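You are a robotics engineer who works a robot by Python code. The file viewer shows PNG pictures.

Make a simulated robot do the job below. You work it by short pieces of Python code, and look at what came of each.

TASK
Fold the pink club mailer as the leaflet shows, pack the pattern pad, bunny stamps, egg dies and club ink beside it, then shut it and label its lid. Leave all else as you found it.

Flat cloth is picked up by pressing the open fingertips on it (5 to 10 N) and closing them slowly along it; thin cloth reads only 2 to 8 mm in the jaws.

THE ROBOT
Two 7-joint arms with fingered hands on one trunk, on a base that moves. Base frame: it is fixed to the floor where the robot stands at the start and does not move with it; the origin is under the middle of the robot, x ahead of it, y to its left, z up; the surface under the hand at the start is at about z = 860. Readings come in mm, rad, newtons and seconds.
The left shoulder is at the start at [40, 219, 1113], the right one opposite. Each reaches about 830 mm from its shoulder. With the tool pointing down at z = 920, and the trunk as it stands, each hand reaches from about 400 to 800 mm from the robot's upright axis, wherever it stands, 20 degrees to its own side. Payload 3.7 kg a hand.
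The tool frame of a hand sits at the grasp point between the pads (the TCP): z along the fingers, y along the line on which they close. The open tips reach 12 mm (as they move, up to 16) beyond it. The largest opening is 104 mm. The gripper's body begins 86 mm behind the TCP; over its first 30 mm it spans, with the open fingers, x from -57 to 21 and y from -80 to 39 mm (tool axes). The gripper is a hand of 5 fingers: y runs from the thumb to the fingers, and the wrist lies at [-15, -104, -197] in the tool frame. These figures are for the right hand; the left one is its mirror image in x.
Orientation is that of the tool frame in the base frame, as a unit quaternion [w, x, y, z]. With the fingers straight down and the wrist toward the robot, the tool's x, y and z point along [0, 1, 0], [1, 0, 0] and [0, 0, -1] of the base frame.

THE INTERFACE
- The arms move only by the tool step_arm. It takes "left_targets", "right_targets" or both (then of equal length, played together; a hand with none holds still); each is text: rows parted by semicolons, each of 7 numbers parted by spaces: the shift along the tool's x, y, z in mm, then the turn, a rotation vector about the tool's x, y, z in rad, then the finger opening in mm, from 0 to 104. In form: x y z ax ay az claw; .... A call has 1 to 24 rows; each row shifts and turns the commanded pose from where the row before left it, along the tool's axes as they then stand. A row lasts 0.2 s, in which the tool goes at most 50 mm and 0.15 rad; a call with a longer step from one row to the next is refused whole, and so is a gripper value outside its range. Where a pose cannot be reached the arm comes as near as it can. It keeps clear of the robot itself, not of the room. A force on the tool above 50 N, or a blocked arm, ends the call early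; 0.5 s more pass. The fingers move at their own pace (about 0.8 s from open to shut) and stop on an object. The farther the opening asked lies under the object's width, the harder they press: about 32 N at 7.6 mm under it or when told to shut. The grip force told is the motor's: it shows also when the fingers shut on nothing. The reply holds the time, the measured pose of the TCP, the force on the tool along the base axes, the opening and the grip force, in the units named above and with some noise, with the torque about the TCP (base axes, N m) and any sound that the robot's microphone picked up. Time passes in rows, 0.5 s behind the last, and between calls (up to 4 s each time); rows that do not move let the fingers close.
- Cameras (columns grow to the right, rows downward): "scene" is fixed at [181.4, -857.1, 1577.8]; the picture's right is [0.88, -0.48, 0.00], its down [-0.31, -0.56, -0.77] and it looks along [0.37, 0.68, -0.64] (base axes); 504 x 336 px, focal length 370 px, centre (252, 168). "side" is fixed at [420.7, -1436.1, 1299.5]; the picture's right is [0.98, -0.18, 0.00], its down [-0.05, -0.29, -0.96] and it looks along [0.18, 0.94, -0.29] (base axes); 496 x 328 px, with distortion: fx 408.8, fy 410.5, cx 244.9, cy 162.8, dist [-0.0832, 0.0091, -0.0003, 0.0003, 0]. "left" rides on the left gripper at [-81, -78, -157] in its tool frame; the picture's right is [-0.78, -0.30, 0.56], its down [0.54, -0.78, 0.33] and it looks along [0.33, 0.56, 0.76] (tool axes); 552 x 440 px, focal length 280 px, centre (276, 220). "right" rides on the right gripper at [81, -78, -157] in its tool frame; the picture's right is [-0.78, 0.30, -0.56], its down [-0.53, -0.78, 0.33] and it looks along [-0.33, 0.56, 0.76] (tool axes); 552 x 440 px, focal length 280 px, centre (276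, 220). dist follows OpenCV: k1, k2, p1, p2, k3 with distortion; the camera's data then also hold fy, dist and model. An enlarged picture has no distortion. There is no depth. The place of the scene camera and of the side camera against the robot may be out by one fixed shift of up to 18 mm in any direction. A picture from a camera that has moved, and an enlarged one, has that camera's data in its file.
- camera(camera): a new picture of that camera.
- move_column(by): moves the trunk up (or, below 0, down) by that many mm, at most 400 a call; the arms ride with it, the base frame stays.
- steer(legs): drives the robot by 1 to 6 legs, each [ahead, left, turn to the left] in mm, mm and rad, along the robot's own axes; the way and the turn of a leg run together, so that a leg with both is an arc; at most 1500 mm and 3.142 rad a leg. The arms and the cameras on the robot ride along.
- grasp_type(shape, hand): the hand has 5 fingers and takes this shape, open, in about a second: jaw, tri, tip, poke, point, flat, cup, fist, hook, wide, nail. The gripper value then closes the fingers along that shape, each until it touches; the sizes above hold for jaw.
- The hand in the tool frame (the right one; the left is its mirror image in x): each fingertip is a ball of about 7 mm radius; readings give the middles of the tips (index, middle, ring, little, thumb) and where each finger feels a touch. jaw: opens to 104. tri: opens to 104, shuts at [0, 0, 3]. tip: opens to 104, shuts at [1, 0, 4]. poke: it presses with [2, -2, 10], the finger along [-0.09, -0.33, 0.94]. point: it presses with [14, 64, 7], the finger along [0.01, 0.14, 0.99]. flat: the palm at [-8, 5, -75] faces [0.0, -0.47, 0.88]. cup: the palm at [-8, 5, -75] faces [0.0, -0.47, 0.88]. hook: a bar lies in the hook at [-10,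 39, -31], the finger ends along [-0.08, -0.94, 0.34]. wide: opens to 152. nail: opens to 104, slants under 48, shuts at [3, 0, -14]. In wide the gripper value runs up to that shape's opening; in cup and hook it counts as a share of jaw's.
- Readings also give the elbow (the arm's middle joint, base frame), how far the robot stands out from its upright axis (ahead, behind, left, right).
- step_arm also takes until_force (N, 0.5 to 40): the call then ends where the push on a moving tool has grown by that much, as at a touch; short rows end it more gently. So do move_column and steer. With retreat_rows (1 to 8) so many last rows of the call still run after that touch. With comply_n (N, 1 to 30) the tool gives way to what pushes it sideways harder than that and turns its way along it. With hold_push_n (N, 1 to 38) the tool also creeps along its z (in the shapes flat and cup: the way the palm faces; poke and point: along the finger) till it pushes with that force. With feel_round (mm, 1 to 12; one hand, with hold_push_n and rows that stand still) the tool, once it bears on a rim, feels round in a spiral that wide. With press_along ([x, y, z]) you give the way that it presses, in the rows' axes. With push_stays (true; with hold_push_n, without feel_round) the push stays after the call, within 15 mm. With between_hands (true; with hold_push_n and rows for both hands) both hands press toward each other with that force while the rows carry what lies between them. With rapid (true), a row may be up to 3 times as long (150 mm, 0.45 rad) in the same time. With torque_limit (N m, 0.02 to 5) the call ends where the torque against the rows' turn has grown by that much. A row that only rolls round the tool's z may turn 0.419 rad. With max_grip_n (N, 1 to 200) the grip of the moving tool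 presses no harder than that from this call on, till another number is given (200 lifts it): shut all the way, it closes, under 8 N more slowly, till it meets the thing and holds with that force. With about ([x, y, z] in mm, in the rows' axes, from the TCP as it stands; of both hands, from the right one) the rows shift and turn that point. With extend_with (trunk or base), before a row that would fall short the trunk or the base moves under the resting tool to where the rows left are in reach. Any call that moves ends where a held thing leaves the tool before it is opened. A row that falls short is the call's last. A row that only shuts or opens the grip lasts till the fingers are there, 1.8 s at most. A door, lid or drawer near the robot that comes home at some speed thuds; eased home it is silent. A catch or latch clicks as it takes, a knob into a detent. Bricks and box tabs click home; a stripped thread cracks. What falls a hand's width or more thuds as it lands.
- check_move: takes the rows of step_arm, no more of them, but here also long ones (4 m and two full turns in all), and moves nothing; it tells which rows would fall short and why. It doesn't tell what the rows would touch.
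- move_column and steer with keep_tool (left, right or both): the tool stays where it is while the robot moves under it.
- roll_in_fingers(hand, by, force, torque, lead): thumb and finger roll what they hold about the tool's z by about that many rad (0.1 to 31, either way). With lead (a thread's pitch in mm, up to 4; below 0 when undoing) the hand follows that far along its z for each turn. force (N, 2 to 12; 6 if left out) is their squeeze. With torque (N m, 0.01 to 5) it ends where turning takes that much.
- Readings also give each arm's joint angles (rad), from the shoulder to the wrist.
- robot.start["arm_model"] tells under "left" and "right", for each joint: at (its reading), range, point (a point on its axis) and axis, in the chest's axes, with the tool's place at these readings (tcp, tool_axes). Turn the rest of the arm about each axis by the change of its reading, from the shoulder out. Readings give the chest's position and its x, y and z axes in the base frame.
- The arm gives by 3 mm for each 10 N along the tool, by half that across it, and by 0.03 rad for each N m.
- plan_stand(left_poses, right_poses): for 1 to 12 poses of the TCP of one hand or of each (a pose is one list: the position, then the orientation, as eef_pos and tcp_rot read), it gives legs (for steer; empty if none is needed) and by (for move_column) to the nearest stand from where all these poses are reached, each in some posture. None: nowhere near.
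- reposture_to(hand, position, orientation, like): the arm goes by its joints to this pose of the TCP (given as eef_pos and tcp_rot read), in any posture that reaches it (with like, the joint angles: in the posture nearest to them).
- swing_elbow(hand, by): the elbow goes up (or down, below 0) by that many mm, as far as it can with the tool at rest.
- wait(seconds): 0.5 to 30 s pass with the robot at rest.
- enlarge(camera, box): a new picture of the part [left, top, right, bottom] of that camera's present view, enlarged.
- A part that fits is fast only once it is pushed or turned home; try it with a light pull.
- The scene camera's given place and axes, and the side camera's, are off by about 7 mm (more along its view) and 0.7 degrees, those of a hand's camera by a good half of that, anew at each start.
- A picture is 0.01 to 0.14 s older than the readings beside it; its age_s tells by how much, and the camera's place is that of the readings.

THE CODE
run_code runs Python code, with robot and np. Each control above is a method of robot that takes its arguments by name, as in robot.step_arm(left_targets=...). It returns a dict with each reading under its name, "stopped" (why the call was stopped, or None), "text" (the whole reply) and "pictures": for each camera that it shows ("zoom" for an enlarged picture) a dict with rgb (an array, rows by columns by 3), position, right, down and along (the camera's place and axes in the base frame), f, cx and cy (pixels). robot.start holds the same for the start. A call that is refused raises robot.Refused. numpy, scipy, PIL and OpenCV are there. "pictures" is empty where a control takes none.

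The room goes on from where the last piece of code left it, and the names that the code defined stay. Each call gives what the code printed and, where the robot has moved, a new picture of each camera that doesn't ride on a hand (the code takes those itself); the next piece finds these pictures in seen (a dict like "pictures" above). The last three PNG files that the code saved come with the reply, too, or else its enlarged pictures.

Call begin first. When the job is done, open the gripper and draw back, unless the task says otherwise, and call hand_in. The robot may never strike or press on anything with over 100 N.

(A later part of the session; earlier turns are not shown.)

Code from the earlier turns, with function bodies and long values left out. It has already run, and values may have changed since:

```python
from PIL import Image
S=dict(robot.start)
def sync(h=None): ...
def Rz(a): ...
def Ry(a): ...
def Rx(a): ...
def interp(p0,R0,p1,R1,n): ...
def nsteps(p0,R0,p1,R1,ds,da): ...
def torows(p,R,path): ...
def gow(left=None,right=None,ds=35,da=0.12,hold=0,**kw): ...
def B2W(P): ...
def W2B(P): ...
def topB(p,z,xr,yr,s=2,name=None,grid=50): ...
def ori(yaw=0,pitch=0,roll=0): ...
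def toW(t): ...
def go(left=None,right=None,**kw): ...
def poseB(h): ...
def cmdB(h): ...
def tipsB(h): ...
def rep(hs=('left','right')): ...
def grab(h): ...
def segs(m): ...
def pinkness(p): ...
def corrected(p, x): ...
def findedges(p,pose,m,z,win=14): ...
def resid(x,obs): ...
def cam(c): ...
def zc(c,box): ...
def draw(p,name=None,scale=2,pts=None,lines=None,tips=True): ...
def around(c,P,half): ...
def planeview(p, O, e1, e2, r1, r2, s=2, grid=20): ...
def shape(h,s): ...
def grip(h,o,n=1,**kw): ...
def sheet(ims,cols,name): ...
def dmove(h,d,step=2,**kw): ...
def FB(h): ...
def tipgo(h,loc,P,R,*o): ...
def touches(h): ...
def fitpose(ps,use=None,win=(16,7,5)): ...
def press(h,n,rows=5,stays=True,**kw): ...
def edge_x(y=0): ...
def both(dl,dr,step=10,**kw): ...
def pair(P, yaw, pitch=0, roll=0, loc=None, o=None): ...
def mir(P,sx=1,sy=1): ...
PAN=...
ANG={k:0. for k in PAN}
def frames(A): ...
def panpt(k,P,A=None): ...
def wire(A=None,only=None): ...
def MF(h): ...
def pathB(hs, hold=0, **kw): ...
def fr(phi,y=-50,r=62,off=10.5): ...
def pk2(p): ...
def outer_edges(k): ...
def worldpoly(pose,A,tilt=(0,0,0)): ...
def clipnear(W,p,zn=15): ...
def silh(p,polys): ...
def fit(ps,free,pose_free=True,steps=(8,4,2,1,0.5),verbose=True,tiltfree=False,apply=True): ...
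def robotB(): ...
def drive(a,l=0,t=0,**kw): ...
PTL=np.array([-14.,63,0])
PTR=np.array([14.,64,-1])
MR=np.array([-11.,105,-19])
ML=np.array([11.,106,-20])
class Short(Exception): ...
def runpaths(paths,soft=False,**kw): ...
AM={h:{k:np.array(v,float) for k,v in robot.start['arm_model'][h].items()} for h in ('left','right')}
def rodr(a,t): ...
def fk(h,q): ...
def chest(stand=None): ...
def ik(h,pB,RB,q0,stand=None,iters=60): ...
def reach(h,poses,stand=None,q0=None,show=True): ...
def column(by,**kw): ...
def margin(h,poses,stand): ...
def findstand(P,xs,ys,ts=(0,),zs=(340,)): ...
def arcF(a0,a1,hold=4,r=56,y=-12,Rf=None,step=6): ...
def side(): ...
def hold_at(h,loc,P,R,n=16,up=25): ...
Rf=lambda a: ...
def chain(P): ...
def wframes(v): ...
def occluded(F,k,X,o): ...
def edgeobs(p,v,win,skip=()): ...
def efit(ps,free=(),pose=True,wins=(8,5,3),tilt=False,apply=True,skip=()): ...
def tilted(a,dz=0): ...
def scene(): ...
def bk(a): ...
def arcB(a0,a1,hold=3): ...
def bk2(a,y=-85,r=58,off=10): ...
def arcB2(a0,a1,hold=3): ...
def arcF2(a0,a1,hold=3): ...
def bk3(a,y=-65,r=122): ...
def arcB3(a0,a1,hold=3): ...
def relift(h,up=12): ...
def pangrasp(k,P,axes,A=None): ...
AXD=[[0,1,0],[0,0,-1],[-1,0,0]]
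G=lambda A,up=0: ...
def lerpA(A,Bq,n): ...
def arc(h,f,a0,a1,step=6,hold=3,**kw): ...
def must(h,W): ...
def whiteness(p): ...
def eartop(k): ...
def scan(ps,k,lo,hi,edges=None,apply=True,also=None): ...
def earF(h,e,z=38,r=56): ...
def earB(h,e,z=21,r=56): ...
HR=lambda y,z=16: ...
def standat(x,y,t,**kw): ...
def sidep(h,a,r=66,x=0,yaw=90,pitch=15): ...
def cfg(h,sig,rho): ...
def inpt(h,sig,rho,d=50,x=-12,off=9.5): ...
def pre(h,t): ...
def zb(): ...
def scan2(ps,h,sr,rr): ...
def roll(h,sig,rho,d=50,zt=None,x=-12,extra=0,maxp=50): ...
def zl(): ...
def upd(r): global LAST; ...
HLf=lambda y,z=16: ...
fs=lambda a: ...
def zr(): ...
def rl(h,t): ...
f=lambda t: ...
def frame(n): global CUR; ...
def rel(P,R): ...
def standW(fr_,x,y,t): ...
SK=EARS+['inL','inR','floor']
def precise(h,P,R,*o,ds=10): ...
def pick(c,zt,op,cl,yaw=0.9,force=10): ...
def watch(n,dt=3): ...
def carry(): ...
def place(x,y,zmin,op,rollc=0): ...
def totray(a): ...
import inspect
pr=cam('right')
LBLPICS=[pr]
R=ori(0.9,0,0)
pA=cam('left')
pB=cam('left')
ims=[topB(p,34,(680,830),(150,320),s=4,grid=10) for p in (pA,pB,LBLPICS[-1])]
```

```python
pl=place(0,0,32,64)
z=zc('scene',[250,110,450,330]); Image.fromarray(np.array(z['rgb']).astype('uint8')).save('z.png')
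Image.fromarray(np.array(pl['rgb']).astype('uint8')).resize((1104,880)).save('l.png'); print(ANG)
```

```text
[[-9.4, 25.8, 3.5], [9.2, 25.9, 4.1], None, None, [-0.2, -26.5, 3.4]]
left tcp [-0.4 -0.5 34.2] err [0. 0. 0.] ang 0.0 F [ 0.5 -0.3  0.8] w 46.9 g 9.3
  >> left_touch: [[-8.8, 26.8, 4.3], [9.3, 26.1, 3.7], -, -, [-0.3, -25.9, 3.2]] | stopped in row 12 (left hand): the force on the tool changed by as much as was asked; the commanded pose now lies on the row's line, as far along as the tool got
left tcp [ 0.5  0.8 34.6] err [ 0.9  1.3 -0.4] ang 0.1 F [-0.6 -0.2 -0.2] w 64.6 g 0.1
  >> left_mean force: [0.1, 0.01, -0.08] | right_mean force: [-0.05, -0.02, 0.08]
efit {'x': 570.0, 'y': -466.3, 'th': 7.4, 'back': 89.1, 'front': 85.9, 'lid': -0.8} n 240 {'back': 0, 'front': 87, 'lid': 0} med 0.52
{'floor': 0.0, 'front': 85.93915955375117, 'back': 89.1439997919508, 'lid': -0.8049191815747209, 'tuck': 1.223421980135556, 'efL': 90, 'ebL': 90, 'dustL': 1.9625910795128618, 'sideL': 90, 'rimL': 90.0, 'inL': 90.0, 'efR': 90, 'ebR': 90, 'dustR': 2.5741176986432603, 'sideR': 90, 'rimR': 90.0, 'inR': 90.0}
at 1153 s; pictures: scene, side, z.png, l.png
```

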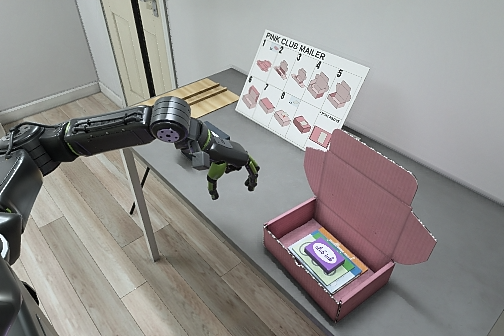

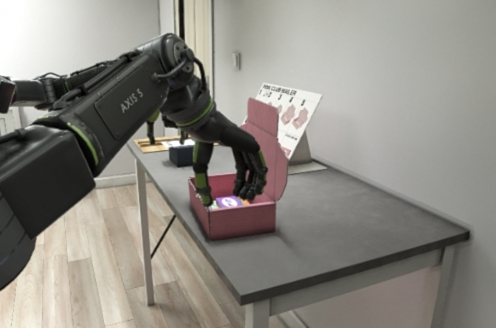

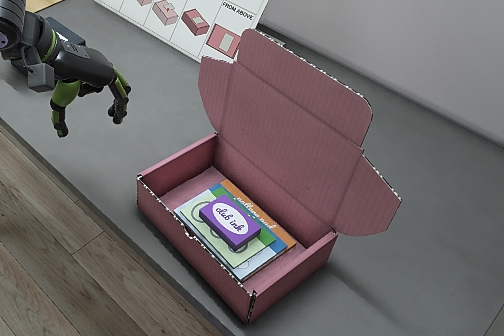

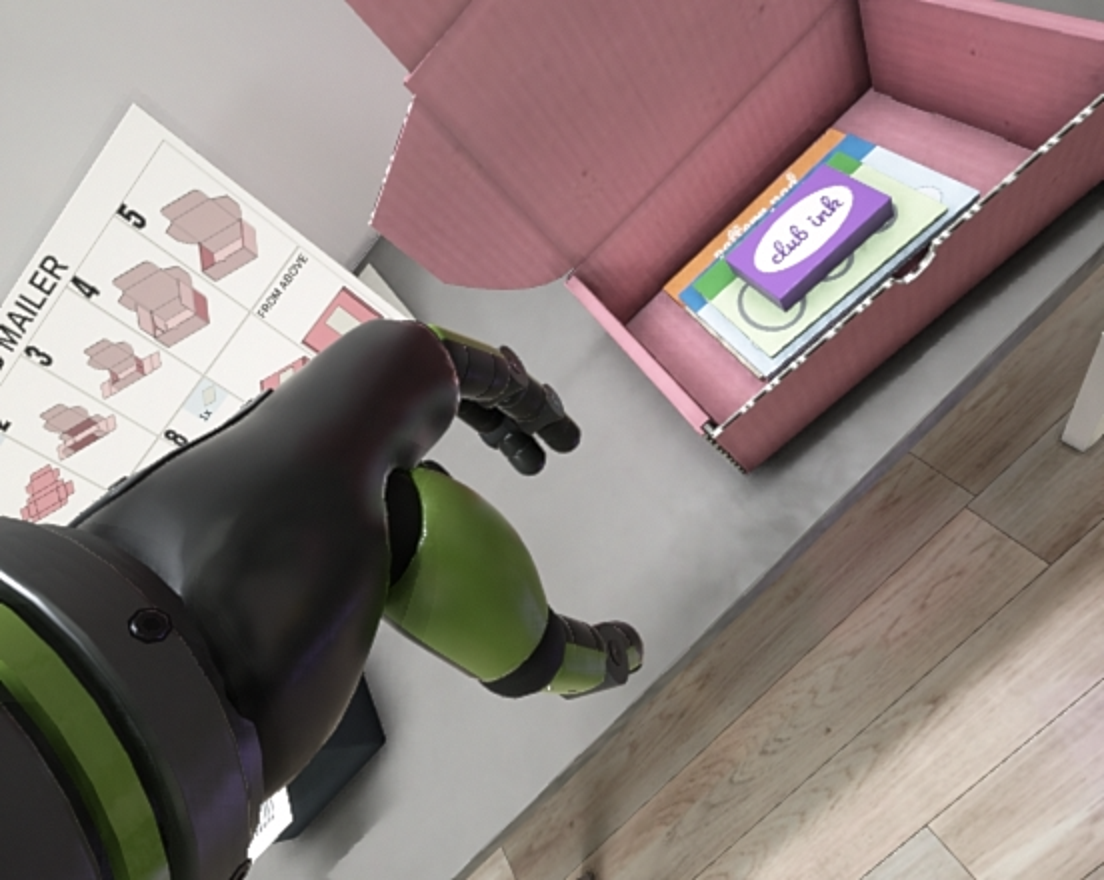

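```python
for k in ['floor','front','back','lid','tuck','dustL','dustR','sideL','rimL','inL']:
    print(k,PAN[k])
print(AXD,PTL,PTR,ML,MR,SK)
z=zc('scene',[236,70,346,158]); Image.fromarray(np.array(z['rgb']).astype('uint8')).resize((1100,int(1100*z['rgb'].shape[0]/z['rgb'].shape[1])),Image.LANCZOS).save('z.png')
```

```text
floor (None, None, None, [(-79, -120.5), (79, -120.5), (79, 120.5), (-79, 120.5)])
front ('floor', (-79, 0), (-1, 0), [(-79, -118), (-151, -118), (-151, 118), (-79, 118)])
back ('floor', (79, 0), (1, 0), [(79, -118), (152, -118), (152, 118), (79, 118)])
lid ('back', (152, 0), (1, 0), [(152, -110), (303, -110), (303, 110), (152, 110)])
tuck ('lid', (303, 0), (1, 0), [(303, -105.4), (354, -105.4), (365, -101), (370, -89), (370, 89), (365, 101), (354, 105.4), (303, 105.4)])
dustL ('lid', (0, 110), (0, 1), [(154, 110), (157, 125), (168, 141), (190, 158), (220, 174), (275, 174), (296, 110)])
dustR ('lid', (0, -110), (0, -1), [(154, -110), (157, -125), (168, -141), (190, -158), (220, -174), (275, -174), (296, -110)])
sideL ('floor', (0, 120.5), (0, 1), [(-79.5, 120.5), (79.5, 120.5), (79.5, 195), (-79.5, 195)])
rimL ('sideL', (0, 195), (0, 1), [(-75.5, 195), (75.5, 195), (75.5, 201), (-75.5, 201)])
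inL ('rimL', (0, 201), (0, 1), [(-75.5, 201), (75.5, 201), (72, 272.2), (-72, 272.2)])
[[0, 1, 0], [0, 0, -1], [-1, 0, 0]] [-14.  63.   0.] [14. 64. -1.] [ 11. 106. -20.] [-11. 105. -19.] ['efR', 'ebR', 'efL', 'ebL', 'inL', 'inR', 'floor']
at 1153 s; pictures: z.png
```

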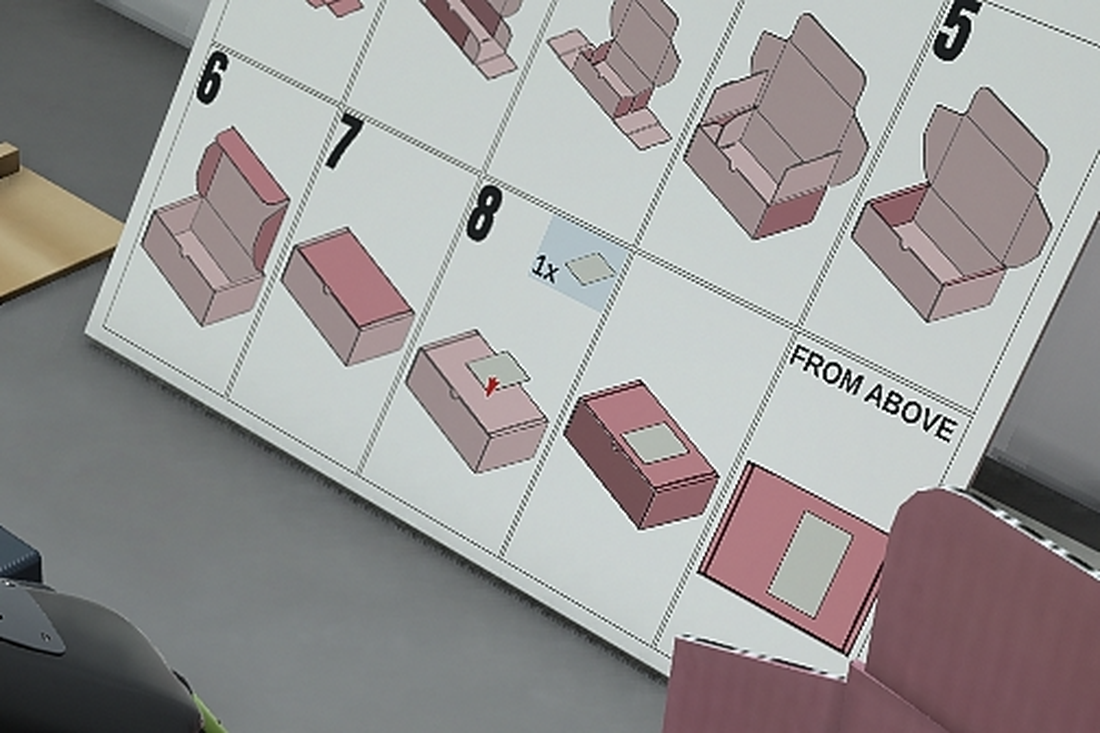

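```python
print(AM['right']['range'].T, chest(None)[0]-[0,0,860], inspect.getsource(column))
def tuckpose(t,pitch,lid=0,r=52,y=5):
    A=dict(ANG,tuck=t,lid=lid); return (panpt('tuck',[303+r,y,1.5],A),ori(0,pitch,0))
TP=[tuckpose(0,25),tuckpose(20,40),tuckpose(45,60),tuckpose(70,75),tuckpose(92,82)]
print([p[0].round() for p in TP])
def idx(h,P,yaw=15,pitch=45):
    s=1 if h=='left' else -1
    return tipgo(h,PTL if h=='left' else PTR,[P[0],s*P[1],P[2]],ori(-s*yaw,pitch,0))
DP={h:[idx(h,P) for P in ([95,185,200],[95,180,165],[45,150,165],[30,112,165],[-30,112,108])] for h in ('left','right')}
for x in (-680,-640,-600,-560):
    for z in (336,372):
        print(x,z,round(margin('right',TP,(x,0,0,z)),2),[round(margin(h,DP[h],(x,0,0,z)),2) for h in DP])
```

```text
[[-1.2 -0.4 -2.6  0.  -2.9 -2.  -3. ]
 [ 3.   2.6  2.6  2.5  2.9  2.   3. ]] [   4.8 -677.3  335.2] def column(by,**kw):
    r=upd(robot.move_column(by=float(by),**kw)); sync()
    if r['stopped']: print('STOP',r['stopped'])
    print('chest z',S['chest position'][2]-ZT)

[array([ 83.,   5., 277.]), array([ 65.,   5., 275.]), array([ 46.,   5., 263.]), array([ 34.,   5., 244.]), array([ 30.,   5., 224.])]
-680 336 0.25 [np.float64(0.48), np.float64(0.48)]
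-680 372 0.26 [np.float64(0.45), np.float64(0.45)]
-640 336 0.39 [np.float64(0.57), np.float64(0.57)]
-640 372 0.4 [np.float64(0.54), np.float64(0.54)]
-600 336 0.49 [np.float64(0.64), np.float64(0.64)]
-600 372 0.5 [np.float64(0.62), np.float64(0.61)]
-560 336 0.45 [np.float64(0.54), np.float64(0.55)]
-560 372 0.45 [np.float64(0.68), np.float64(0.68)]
at 1153 s; pictures: none, as the robot has not moved
```

```python
go(left=([-170,170,190],ori(-10,0,0)),right=([-150,-374,210],ori(10,0,0)))
standat(-600,0,0,keep_tool='left')
shape('left','point'); shape('right','jaw')
go(left=([-90,290,200],ori(-25,45,0)),right=([-90,-290,200],ori(25,45,0),44))
ps=scene(); pl=cam('left'); pr=cam('right'); rep()
sheet([draw(p,lines=wire(only=['lid','tuck','dustL','dustR','front','back','rimL','rimR'])) for p in (pl,pr)],2,'v.png')
```

```text
robot [-598.3    0.1    0.3]
left tcp [-89.9 290.8 199.7] err [ 0.1  0.8 -0.3] ang 0.2 F [-0.1 -0.1  0.1] w 96.2 g 0.0
right tcp [ -88.8 -290.   198.5] err [ 1.2  0.  -1.5] ang 0.3 F [ 0.   0.8 -0.1] w 43.8 g 0.0
at 1164 s; pictures: scene, side, v.png
```

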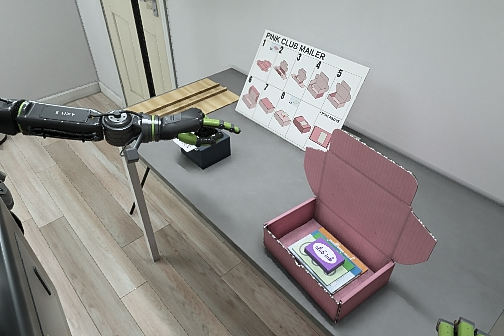

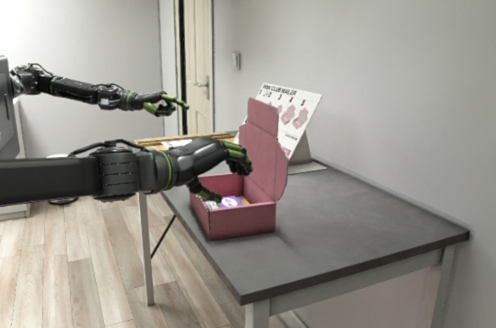

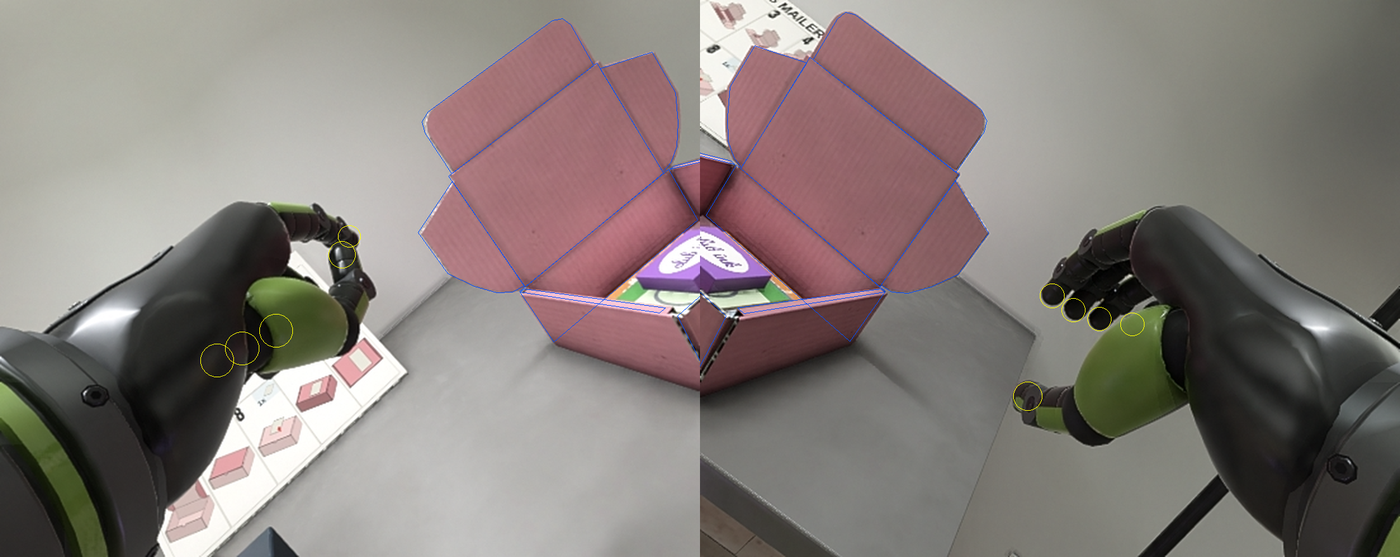

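```python
v=efit([ps,pl,pr],['back','lid','tuck','dustL','dustR'],skip=SK,wins=(5,4,3))
print(S['left_fingertips'])
a=zc('scene',[150,95,260,168]); b=robot.enlarge(camera='side',box=[110,70,210,136])['pictures']['zoom']
sheet([draw(a),Image.fromarray(np.array(b['rgb']).astype('uint8')).resize((1008,672))],2,'v.png')
```

```text
efit {'x': 570.0, 'y': -467.5, 'th': 7.9, 'back': 89.8, 'lid': -1.1, 'tuck': -0.8, 'dustL': 0.1, 'dustR': 2.7} n 334 {'back': 0, 'lid': 0, 'tuck': 97, 'dustL': 66, 'dustR': 66} med 0.49
[[-14.8, 63.3, -0.1], [10.9, -7.3, -56.9], [24.9, -10.0, -63.7], [36.7, -10.2, -67.0], [-17.5, 31.1, -27.5]]
at 1164 s; pictures: v.png
```

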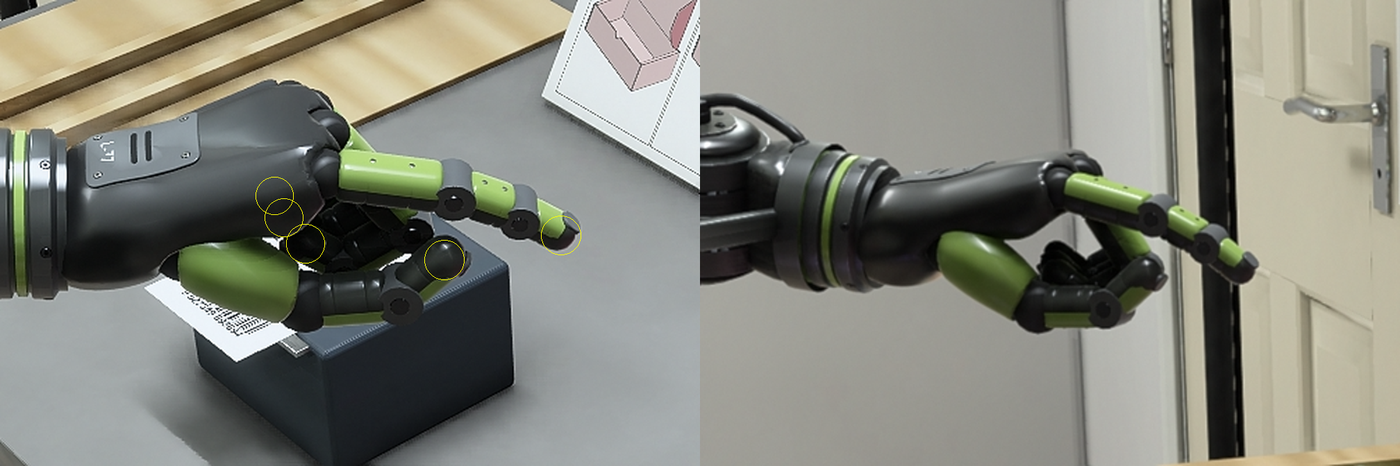

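```python
print(ANG['back'],ANG['lid'],ANG['tuck'],panpt('tuck',[[303,0,1.5],[370,0,1.5]]).round(1))
LID0=ANG['lid']
def tuckpose(t,pitch,lid=None,r=52,y=5):
    A=dict(ANG,tuck=t,lid=LID0 if lid is None else lid); return (panpt('tuck',[303+r,y,1.5],A),ori(0,pitch,0))
p0,R0=tuckpose(0,22)
go(right=([-60,-200,330],ori(10,35,0),40)); go(right=(p0+[0,0,50],R0,40)); rep('right')
r=go(right=(p0,R0,40),ds=5,until_force=2); rep('right')
pl=cam('left'); ps=scene()
sheet([draw(pl,lines=wire(only=['lid','tuck'])),draw(zc('scene',[290,60,440,200]))],2,'v.png')
```

```text
89.84729982226584 -1.0544628719822549 -0.7904124185577077 [[ 82.4   0.  225.5]
 [ 84.7   0.  292.4]]
right tcp [ 86.7   7.4 325.4] err [ 3.3  2.4 -2.1] ang 0.6 F [-0.4 -0.5 -0.3] w 40.5 g 0.0
right tcp [ 85.4   6.  276.7] err [ 1.9  1.  -0.8] ang 0.4 F [-0.4 -0.   0.4] w 40.5 g 0.0
at 1171 s; pictures: scene, side, v.png
```

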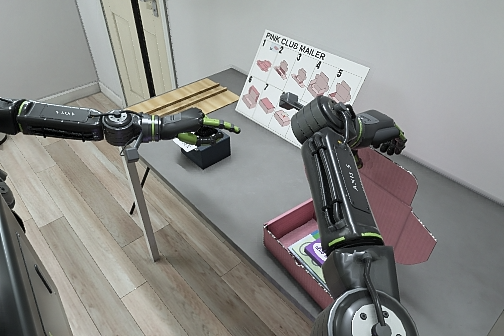

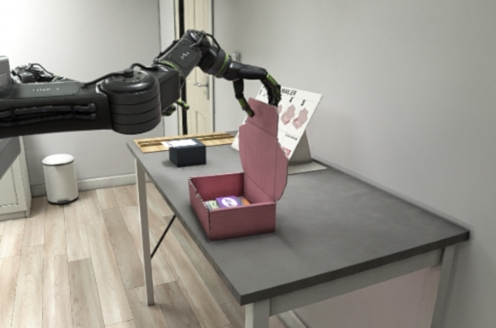

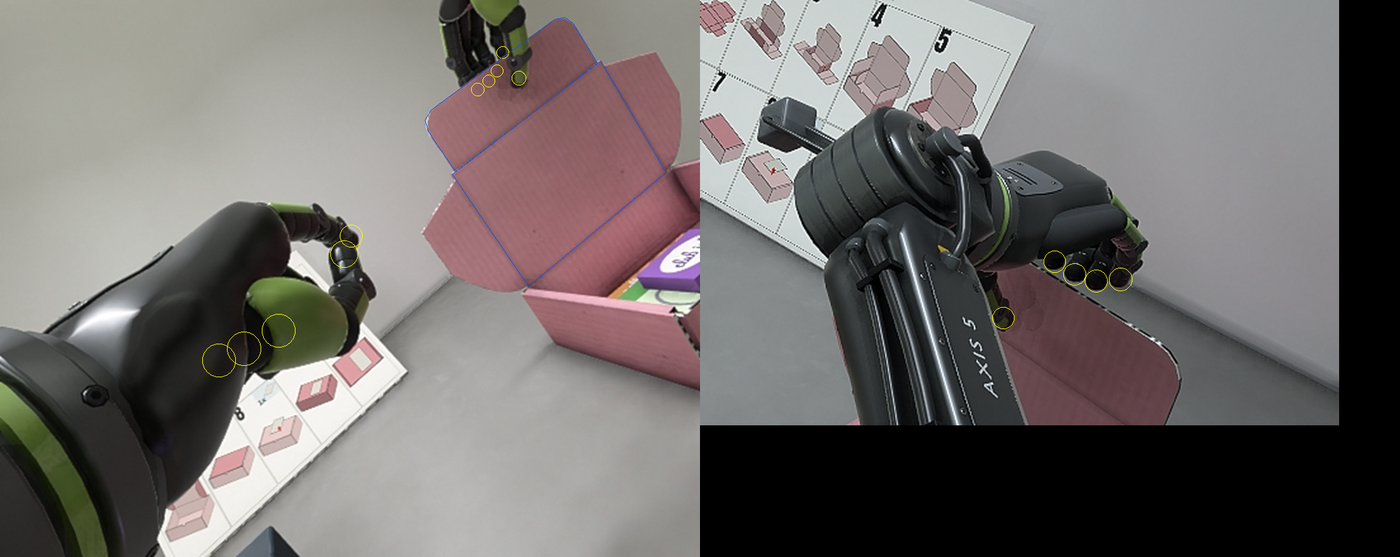

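```python
dmove('right',[-3,0,-2],step=3)
grip('right',0,3,max_grip_n=16); rep('right')
pit=lambda t: float(np.interp(t,[0,20,45,70,92],[22,40,62,78,84]))
f=lambda t: tuckpose(t,pit(t),lid=LID0+3,r=50)
arc('right',f,0,24,step=4,hold=2); rep('right'); print(MF('right'))
pl=cam('left'); i1=draw(pl,lines=wire(dict(ANG,tuck=24,lid=LID0+3),only=['lid','tuck','sideL']))
arc('right',f,24,45,step=4,hold=2); rep('right'); print(MF('right'))
pl=cam('left'); i2=draw(pl,lines=wire(dict(ANG,tuck=45,lid=LID0+3),only=['lid','tuck','sideL']))
sheet([i1,i2],2,'v.png')
```

```text
right tcp [ 80.9   6.  274.8] err [ 0.4  1.  -0.7] ang 0.5 F [ 0.5 -0.7  0. ] w 1.3 g 16.0
  >> left_mean force: [-0.02, 0.07, 0.18] | right_mean force: [0.0, -0.08, 0.1] | right_touch: [[4.2, -1.3, 1.5], [-9.5, -1.2, 1.2], [-27.8, 0.7, -0.6], [-42.3, 4.2, -13.9], [0.7, -5.4, 3.7]]
right tcp [ 52.    5.4 270.4] err [-0.7  0.4 -0. ] ang 0.6 F [-0.7 -0.3  2.4] w 1.3 g 15.9
  >> left_mean force: [0.13, 0.08, -0.07] | right_mean force: [-1.12, -0.5, 1.21] | right_touch: [[7.1, 8.3, -17.0], [-9.9, 0.0, 0.0], [-27.2, 0.4, -1.8], [-42.3, 4.7, -14.9], [0.5, -5.5, 4.6]]
[-1.2 -0.3  1.2]
right tcp [ 37.6   5.2 262.4] err [-0.4  0.2  2.7] ang 0.4 F [-1.8 -1.3  4.4] w 1.0 g 15.8
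  >> left_mean force: [-0.06, 0.31, -0.44] | right_mean force: [-1.95, -1.1, 4.87] | right_touch: [[8.6, 8.5, -16.9], [-9.6, 0.3, 1.4], [-27.7, 0.0, -1.9], [-43.2, 4.8, -14.1], [-0.4, -3.9, 3.7]]
[-2.1 -0.8  4.9]
at 1179 s; pictures: scene, side, v.png
```

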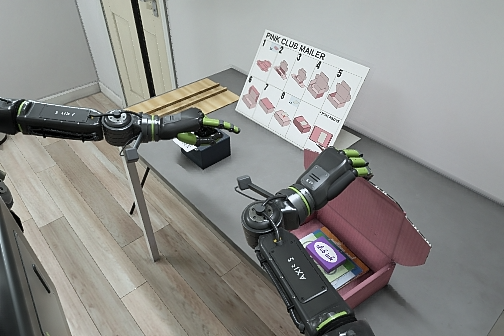

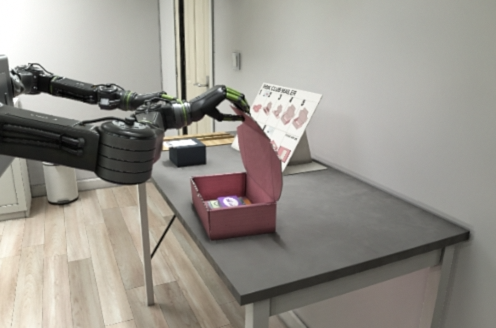

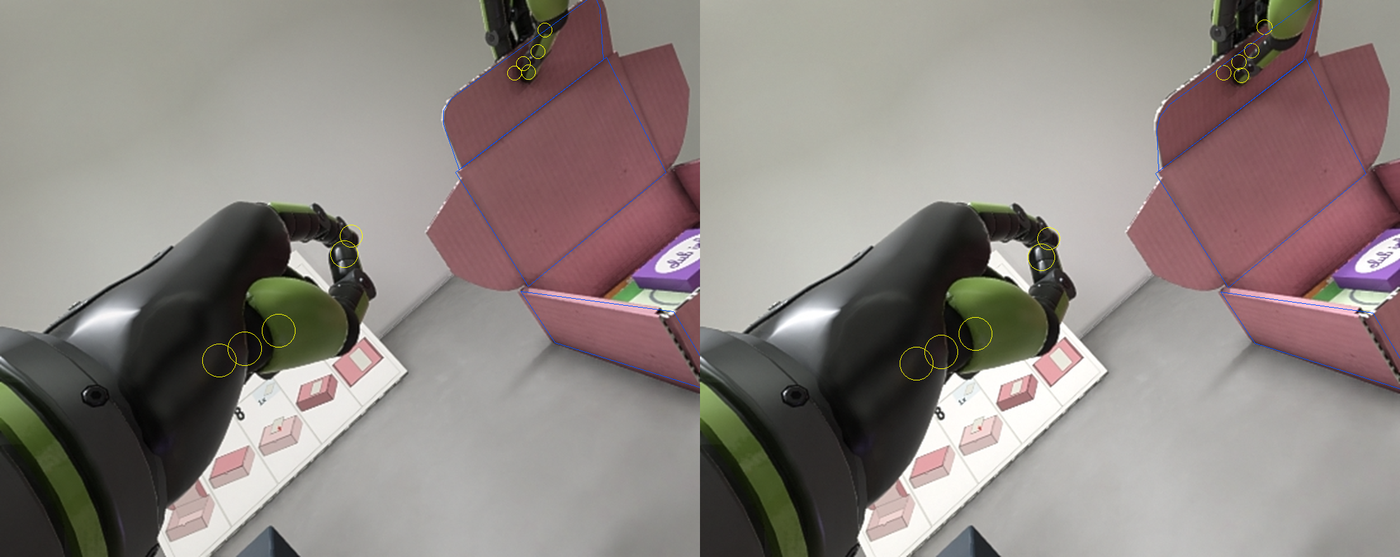

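```python
ANG['tuck']=40; ANG['lid']=LID0+5
ps=scene(); pl=cam('left')
v=efit([ps,pl],['lid','tuck'],skip=SK,wins=(8,5,3))
sync('right'); print(poseB('right')[0], f(45)[0])
sheet([draw(pl,lines=wire(only=['lid','tuck','sideL','dustL','dustR','front'])),draw(zc('scene',[250,110,460,330]),lines=wire(only=['lid','tuck','sideR','dustL','dustR','front']))],2,'v.png')
```

```text
efit {'x': 574.2, 'y': -466.8, 'th': 6.4, 'lid': 6.4, 'tuck': 32.8} n 154 {'lid': 0, 'tuck': 29} med 0.47
[ 33.3   6.  262.4] [ 38.    5.  259.7]
at 1179 s; pictures: v.png
```

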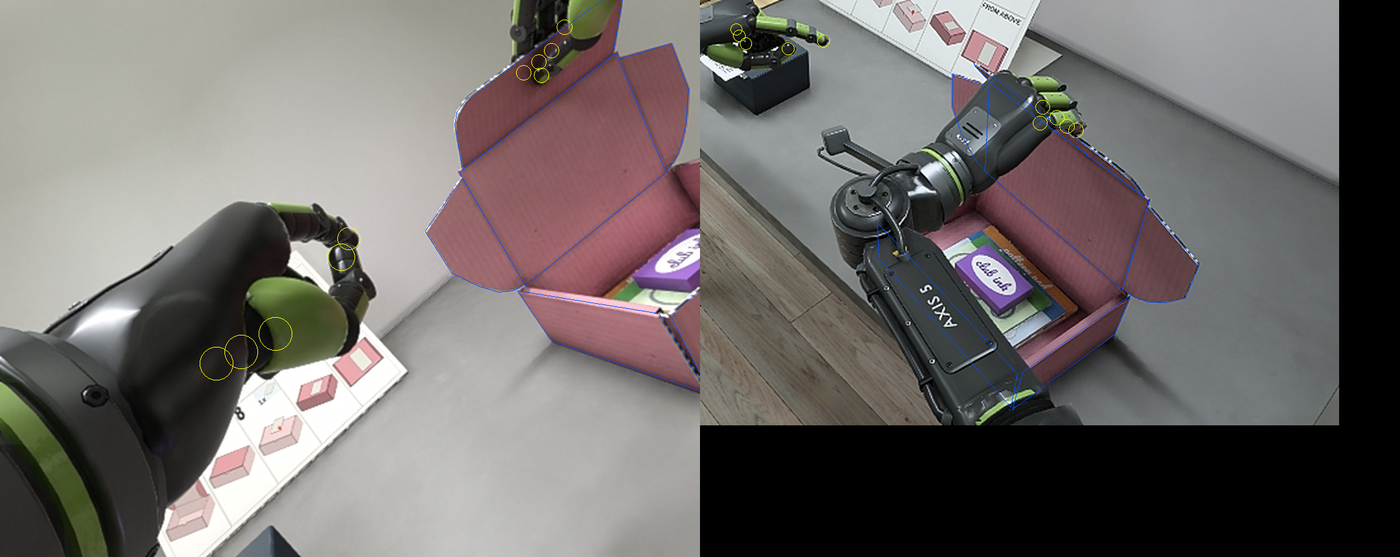

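```python
print(panpt('tuck',[353,0,1.5]))
pit=lambda t: float(np.interp(t,[33,50,70,92],[62,70,80,86]))
f=lambda t: tuckpose(t,pit(t),lid=6.0,r=50,y=6)
arc('right',f,34,64,step=4,hold=2); rep('right'); print(MF('right'))
arc('right',f,64,90,step=4,hold=2); rep('right'); print(MF('right'))
ANG['tuck']=88
ps=scene(); pl=cam('left')
v=efit([ps,pl],['lid','tuck'],skip=SK,wins=(8,5,3))
sheet([draw(pl,lines=wire(only=['lid','tuck','sideL','dustL','dustR','front'])),draw(zc('scene',[250,110,460,330]),lines=wire(only=['lid','tuck','sideR','dustL','dustR','front']))],2,'v.png')
```

```text
[ 31.2   0.  263.4]
right tcp [ 16.2   5.7 242.5] err [-0.6 -0.3  0.6] ang 0.5 F [-2.7 -1.1  7.1] w 1.6 g 15.8
  >> left_mean force: [0.33, -0.15, -0.04] | right_mean force: [-1.61, -1.65, 6.89] | right_touch: [[5.7, 0.2, 2.4], [-10.7, 0.2, 2.3], [-26.2, 1.3, -0.6], -, [0.3, -2.6, 3.6]]
[-1.8 -1.5  6.9]
right tcp [ 15.6   7.  221.1] err [1.5 1.  1.5] ang 0.5 F [0.1 0.8 6.2] w 1.6 g 15.3
  >> left_mean force: [0.07, -0.2, 0.07] | right_mean force: [-0.9, -0.7, 6.24] | right_touch: [[5.2, -0.4, 4.3], [-11.0, -0.7, 2.4], [-27.3, -1.2, 0.0], -, [-0.4, -3.7, 1.3]]
[-1.  -0.6  6.2]
efit {'x': 574.3, 'y': -466.6, 'th': 6.4, 'lid': 7.3, 'tuck': 90.6} n 177 {'lid': 0, 'tuck': 36} med 0.49
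at 1183 s; pictures: scene, side, v.png
```

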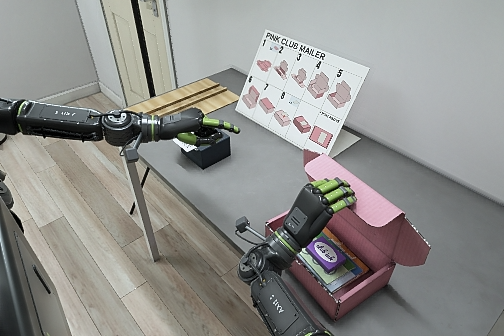

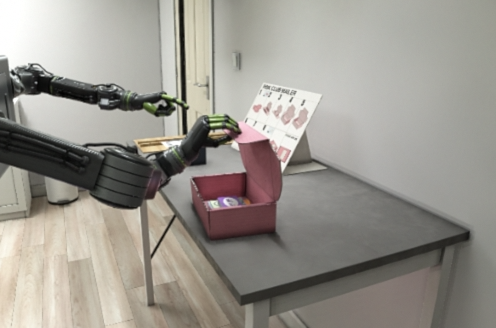

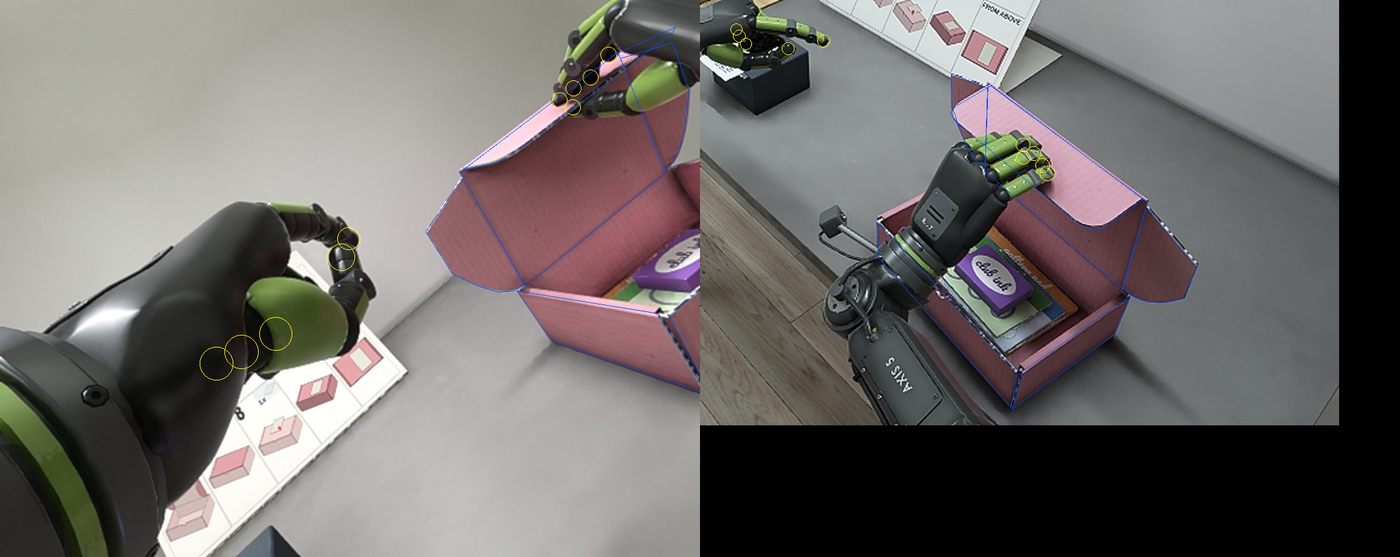

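```python
g=lambda t: tuckpose(t,float(np.interp(t,[55,90],[65,86])),lid=float(np.interp(t,[66,90],[1,6])),r=50,y=6)
arc('right',g,90,68,step=4,hold=1); print(MF('right'))
grip('right',44,3); rep('right')
p,R=cmdB('right'); go(right=(p-45*R[:,2]+[0,0,6],R),ds=8)
go(right=([-110,-100,290],ori(10,55,0))); shape('right','point'); go(right=([-90,-290,200],ori(25,45,0)))
ps=scene(); pl=cam('left'); pr=cam('right'); ANG['lid']=0
scan([ps,pl,pr],'tuck',30,95)
v=efit([ps,pl,pr],['lid','tuck','dustL','dustR'],skip=SK,wins=(6,4,3))
sheet([draw(p,lines=wire(only=['lid','tuck','dustL','dustR','front','back','rimL','rimR'])) for p in (pl,pr)],2,'v.png'); print(S['right_fingertips'],robotB())
```

```text
[-0.  -0.3  1.7]
right tcp [ 30.7   5.6 238.6] err [ 1.6 -0.4 -4.6] ang 0.3 F [-0.1 -0.6  0.6] w 44.7 g 0.1
  >> left_mean force: [-0.09, 0.01, -0.12] | right_mean force: [0.05, -0.07, 0.24]
scan tuck [(59.0, 63.8), (58.0, 62.4), (60.0, 59.5)] median 17.0
efit {'x': 574.0, 'y': -465.0, 'th': 6.2, 'lid': 0.3, 'tuck': 58.6, 'dustL': 1.7, 'dustR': 3.2} n 308 {'lid': 0, 'tuck': 72, 'dustL': 58, 'dustR': 65} med 0.52
[[14.1, 62.4, -0.5], [-9.7, -6.9, -57.6], [-24.9, -9.0, -63.7], [-36.7, -8.9, -67.1], [18.1, 31.2, -26.8]] [-602.4  -12.9    1.5]
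at 1194 s; pictures: scene, side, v.png
```

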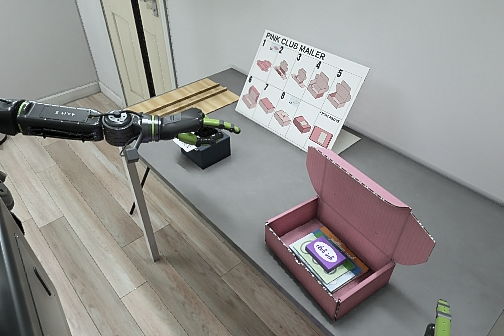

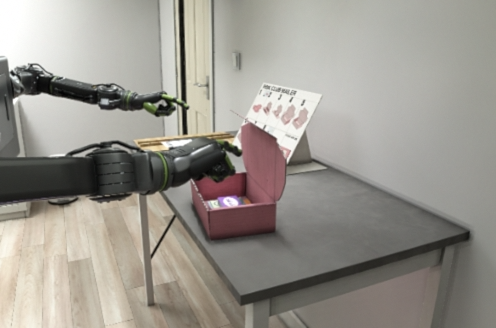

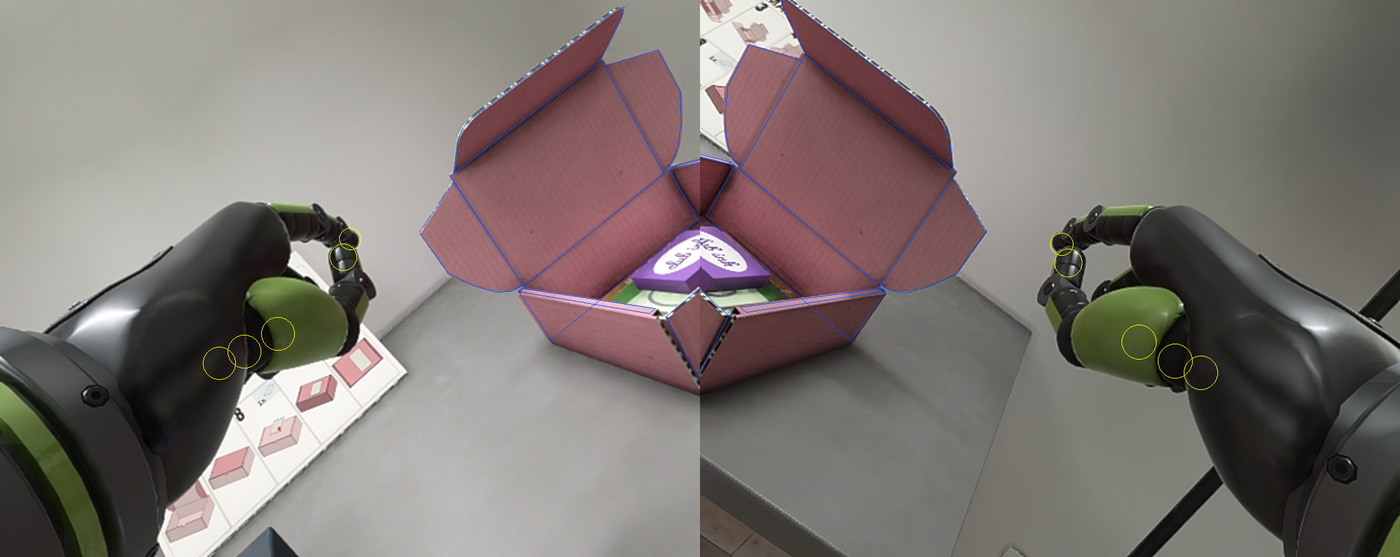

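```python
PTL=np.array([-14.7,63.3,-0.1]); PTR=np.array([14.3,62.7,-0.4])
PSI=20
def dustT(h,al,lid=0.,s=18,u=94):
    # index tip centre in the box frame, for a dust flap at angle al and the lid at angle lid
    sg=1 if h=='left' else -1; a=np.radians(al); ps_=np.radians(PSI)
    E=np.array([-64*np.sin(a),110+64*np.cos(a)]); uu=np.array([np.cos(ps_),-np.sin(ps_)]); n=np.array([-np.sin(ps_),-np.cos(ps_)]); m=np.array([np.cos(a),np.sin(a)])
    T=E-8.25*n+s*uu
    if al+PSI>90: T=T+m*(8.25-(T-E)@m)
    return panpt('lid',[152+u,sg*T[1],1.5-T[0]],dict(ANG,lid=lid))
def dpose(h,P,pitch=45):
    sg=1 if h=='left' else -1
    return tipgo(h,PTL if h=='left' else PTR,P,ori(-sg*PSI,pitch,0))
for al in (2,20,45,70,94): print(al,dustT('left',al).round(1))
print(dustT('left',94,50).round(1),dustT('right',94,55).round(1))
for h in ('left','right'): must(h,[dpose(h,dustT(h,al,l)) for al,l in ((2,0),(45,0),(94,0),(94,30),(94,55))])
go(left=dpose('left',dustT('left',2)+[4,40,0]),right=dpose('right',dustT('right',2)+[4,-40,0]),ds=20)
go(left=dpose('left',dustT('left',2)+[4,7,0]),right=dpose('right',dustT('right',2)+[4,-7,0]),ds=8,hold=2); rep()
print(tipsB('left')[0],tipsB('right')[0])
pl=cam('left'); pr=cam('right')
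sheet([draw(p,lines=wire(only=['lid','tuck','dustL','dustR','rimL','rimR'])) for p in (pl,pr)],2,'v.png')
```

```text
2 [ 96.9 175.6 168.5]
20 [ 77.3 171.7 168.5]
45 [ 53.9 156.9 168.6]
70 [ 39.  133.5 168.6]
94 [ 34.8 115.1 168.6]
[-21.5 115.1 101. ] [ -23.4 -115.1   92.1]
left tcp [ 65.3 211.3 124.1] err [ 1.3 -0.3  0.5] ang 0.4 F [-0.2 -0.5 -0.7] w 96.2 g 0.0
right tcp [  66.4 -211.7  119.9] err [ 1.9 -0.6 -3.9] ang 0.3 F [-0.3 -0.2 -0.2] w 96.1 g 0.0
  >> left_mean force: [0.06, -0.19, -0.24] | right_mean force: [0.22, 0.58, 0.16]
[102.  181.8 168.9] [ 102.6 -183.7  164.6]
at 1198 s; pictures: scene, side, v.png
```

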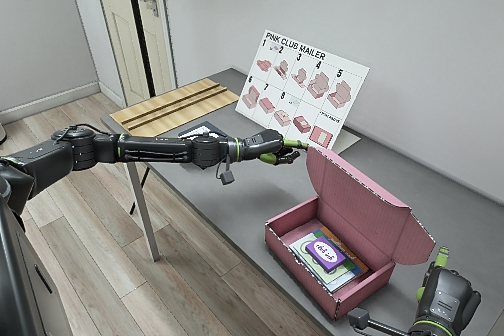

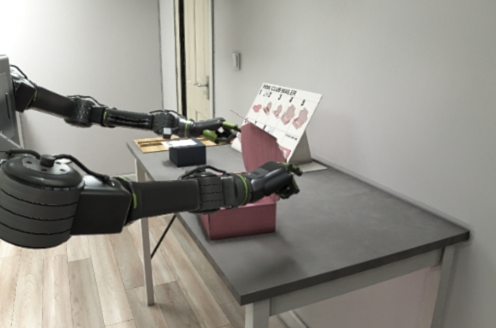

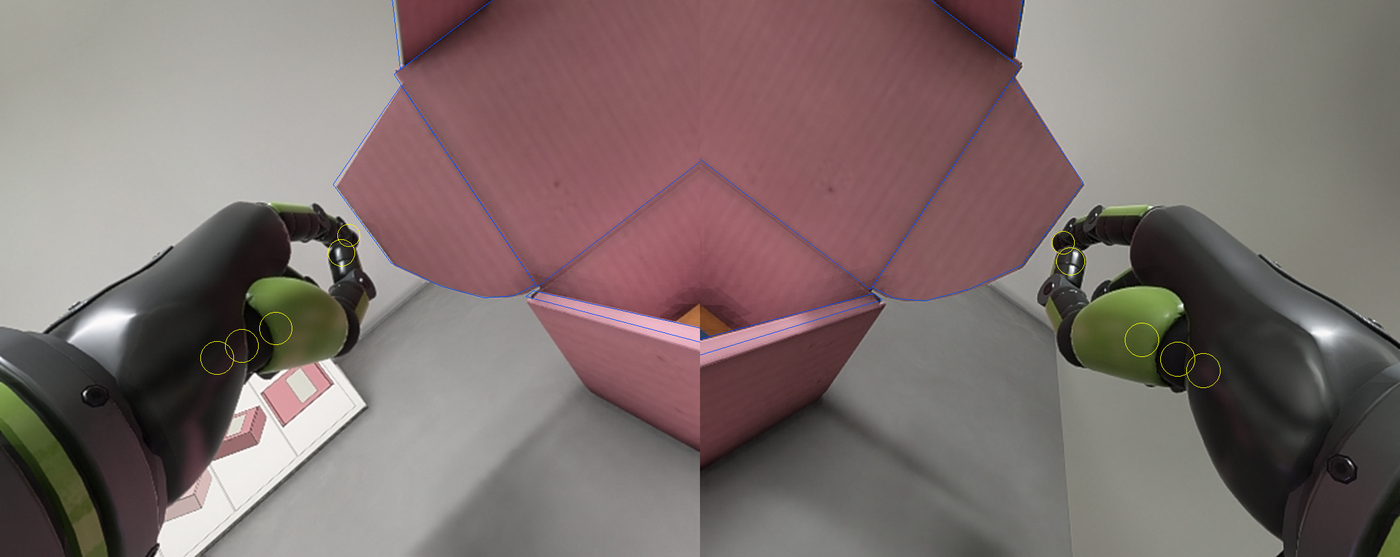

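```python
sync()
def both(seq,hold=2,pitch=45,off=(0,0,0),**kw):
    return pathB({h:[dpose(h,dustT(h,*q)+np.array(off),pitch) for q in seq] for h in ('left','right')},hold=hold,**kw)
go(left=dpose('left',dustT('left',2)+[4,3,0]),right=dpose('right',dustT('right',2)+[4,-3,0]),ds=3,hold=1)
go(left=dpose('left',dustT('left',2)+[2,0,0]),right=dpose('right',dustT('right',2)+[2,0,0]),ds=1.5,hold=2); rep()
both([(a,0) for a in np.arange(5,24,3)]); rep(); print(tipsB('left')[0],tipsB('right')[0])
pl=cam('left'); pr=cam('right')
A=dict(ANG,dustL=23,dustR=23)
sheet([draw(p,lines=wire(A,only=['lid','tuck','dustL','dustR','rimL','rimR'])) for p in (pl,pr)],2,'v.png')
```

```text
left tcp [ 60.8 205.5 122.9] err [-1.1  0.8 -0.7] ang 0.3 F [ 0.4 -0.6 -0.2] w 96.2 g 0.1
right tcp [  63.  -202.3  123.8] err [ 0.5  1.7 -0. ] ang 0.3 F [-0.6 -0.6  0. ] w 96.1 g 0.1
  >> left_mean force: [0.15, 0.37, -0.22] | right_mean force: [0.21, 0.09, -0.06]
left tcp [ 36.8 202.7 123.3] err [-0.4  3.1 -0.4] ang 0.6 F [ 0.2  3.6 -0.4] w 96.2 g 0.1
right tcp [  37.6 -199.3  124.4] err [-0.  -0.3  0.5] ang 0.5 F [ 0.3 -3.4 -0.2] w 96.1 g 0.0
  >> left_mean force: [0.08, 3.64, -0.24] | left_touch: [[-18.2, 61.1, -5.7], -, -, -, -] | right_mean force: [0.36, -3.41, -0.39] | right_touch: [[18.4, 58.1, -22.1], -, -, -, -]
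[ 74.  175.5 167.3] [  75.  -172.4  167.9]
at 1202 s; pictures: scene, side, v.png
```

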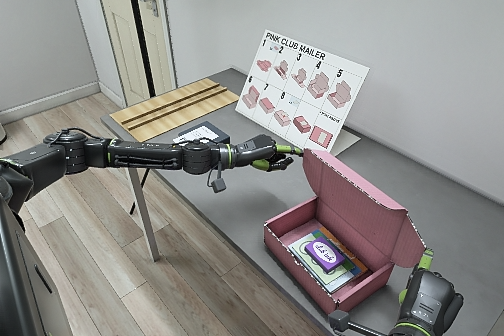

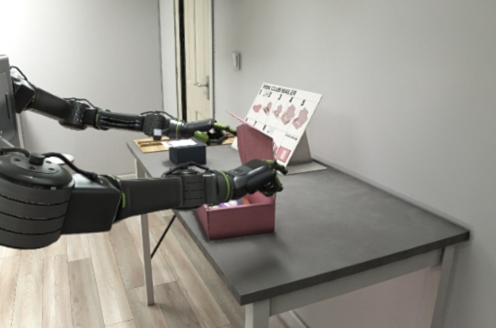

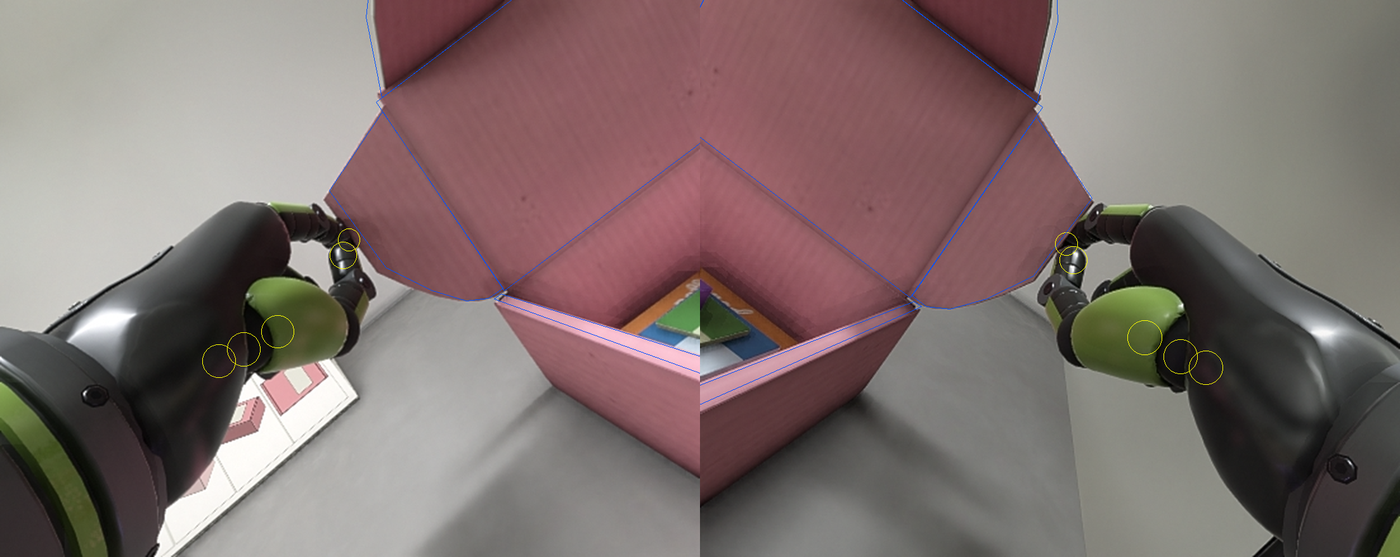

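```python
ANG.update(dustL=15,dustR=23,lid=2); ps=scene()
v=efit([ps,pl,pr],['lid','tuck','dustL','dustR'],skip=SK,wins=(6,4,3))
a=zc('left',[220,120,360,260]); b=zc('right',[210,120,350,260]); c=zc('scene',[260,120,350,190]); d=zc('scene',[380,215,470,285])
sheet([draw(p,lines=wire(only=['dustL','dustR'])) for p in (a,b,c,d)],2,'v.png')
```

```text
efit {'x': 571.6, 'y': -465.2, 'th': 6.4, 'lid': 3.2, 'tuck': 57.2, 'dustL': 4.1, 'dustR': 15.6} n 201 {'lid': 0, 'tuck': 37, 'dustL': 37, 'dustR': 38} med 0.29
at 1202 s; pictures: v.png
```

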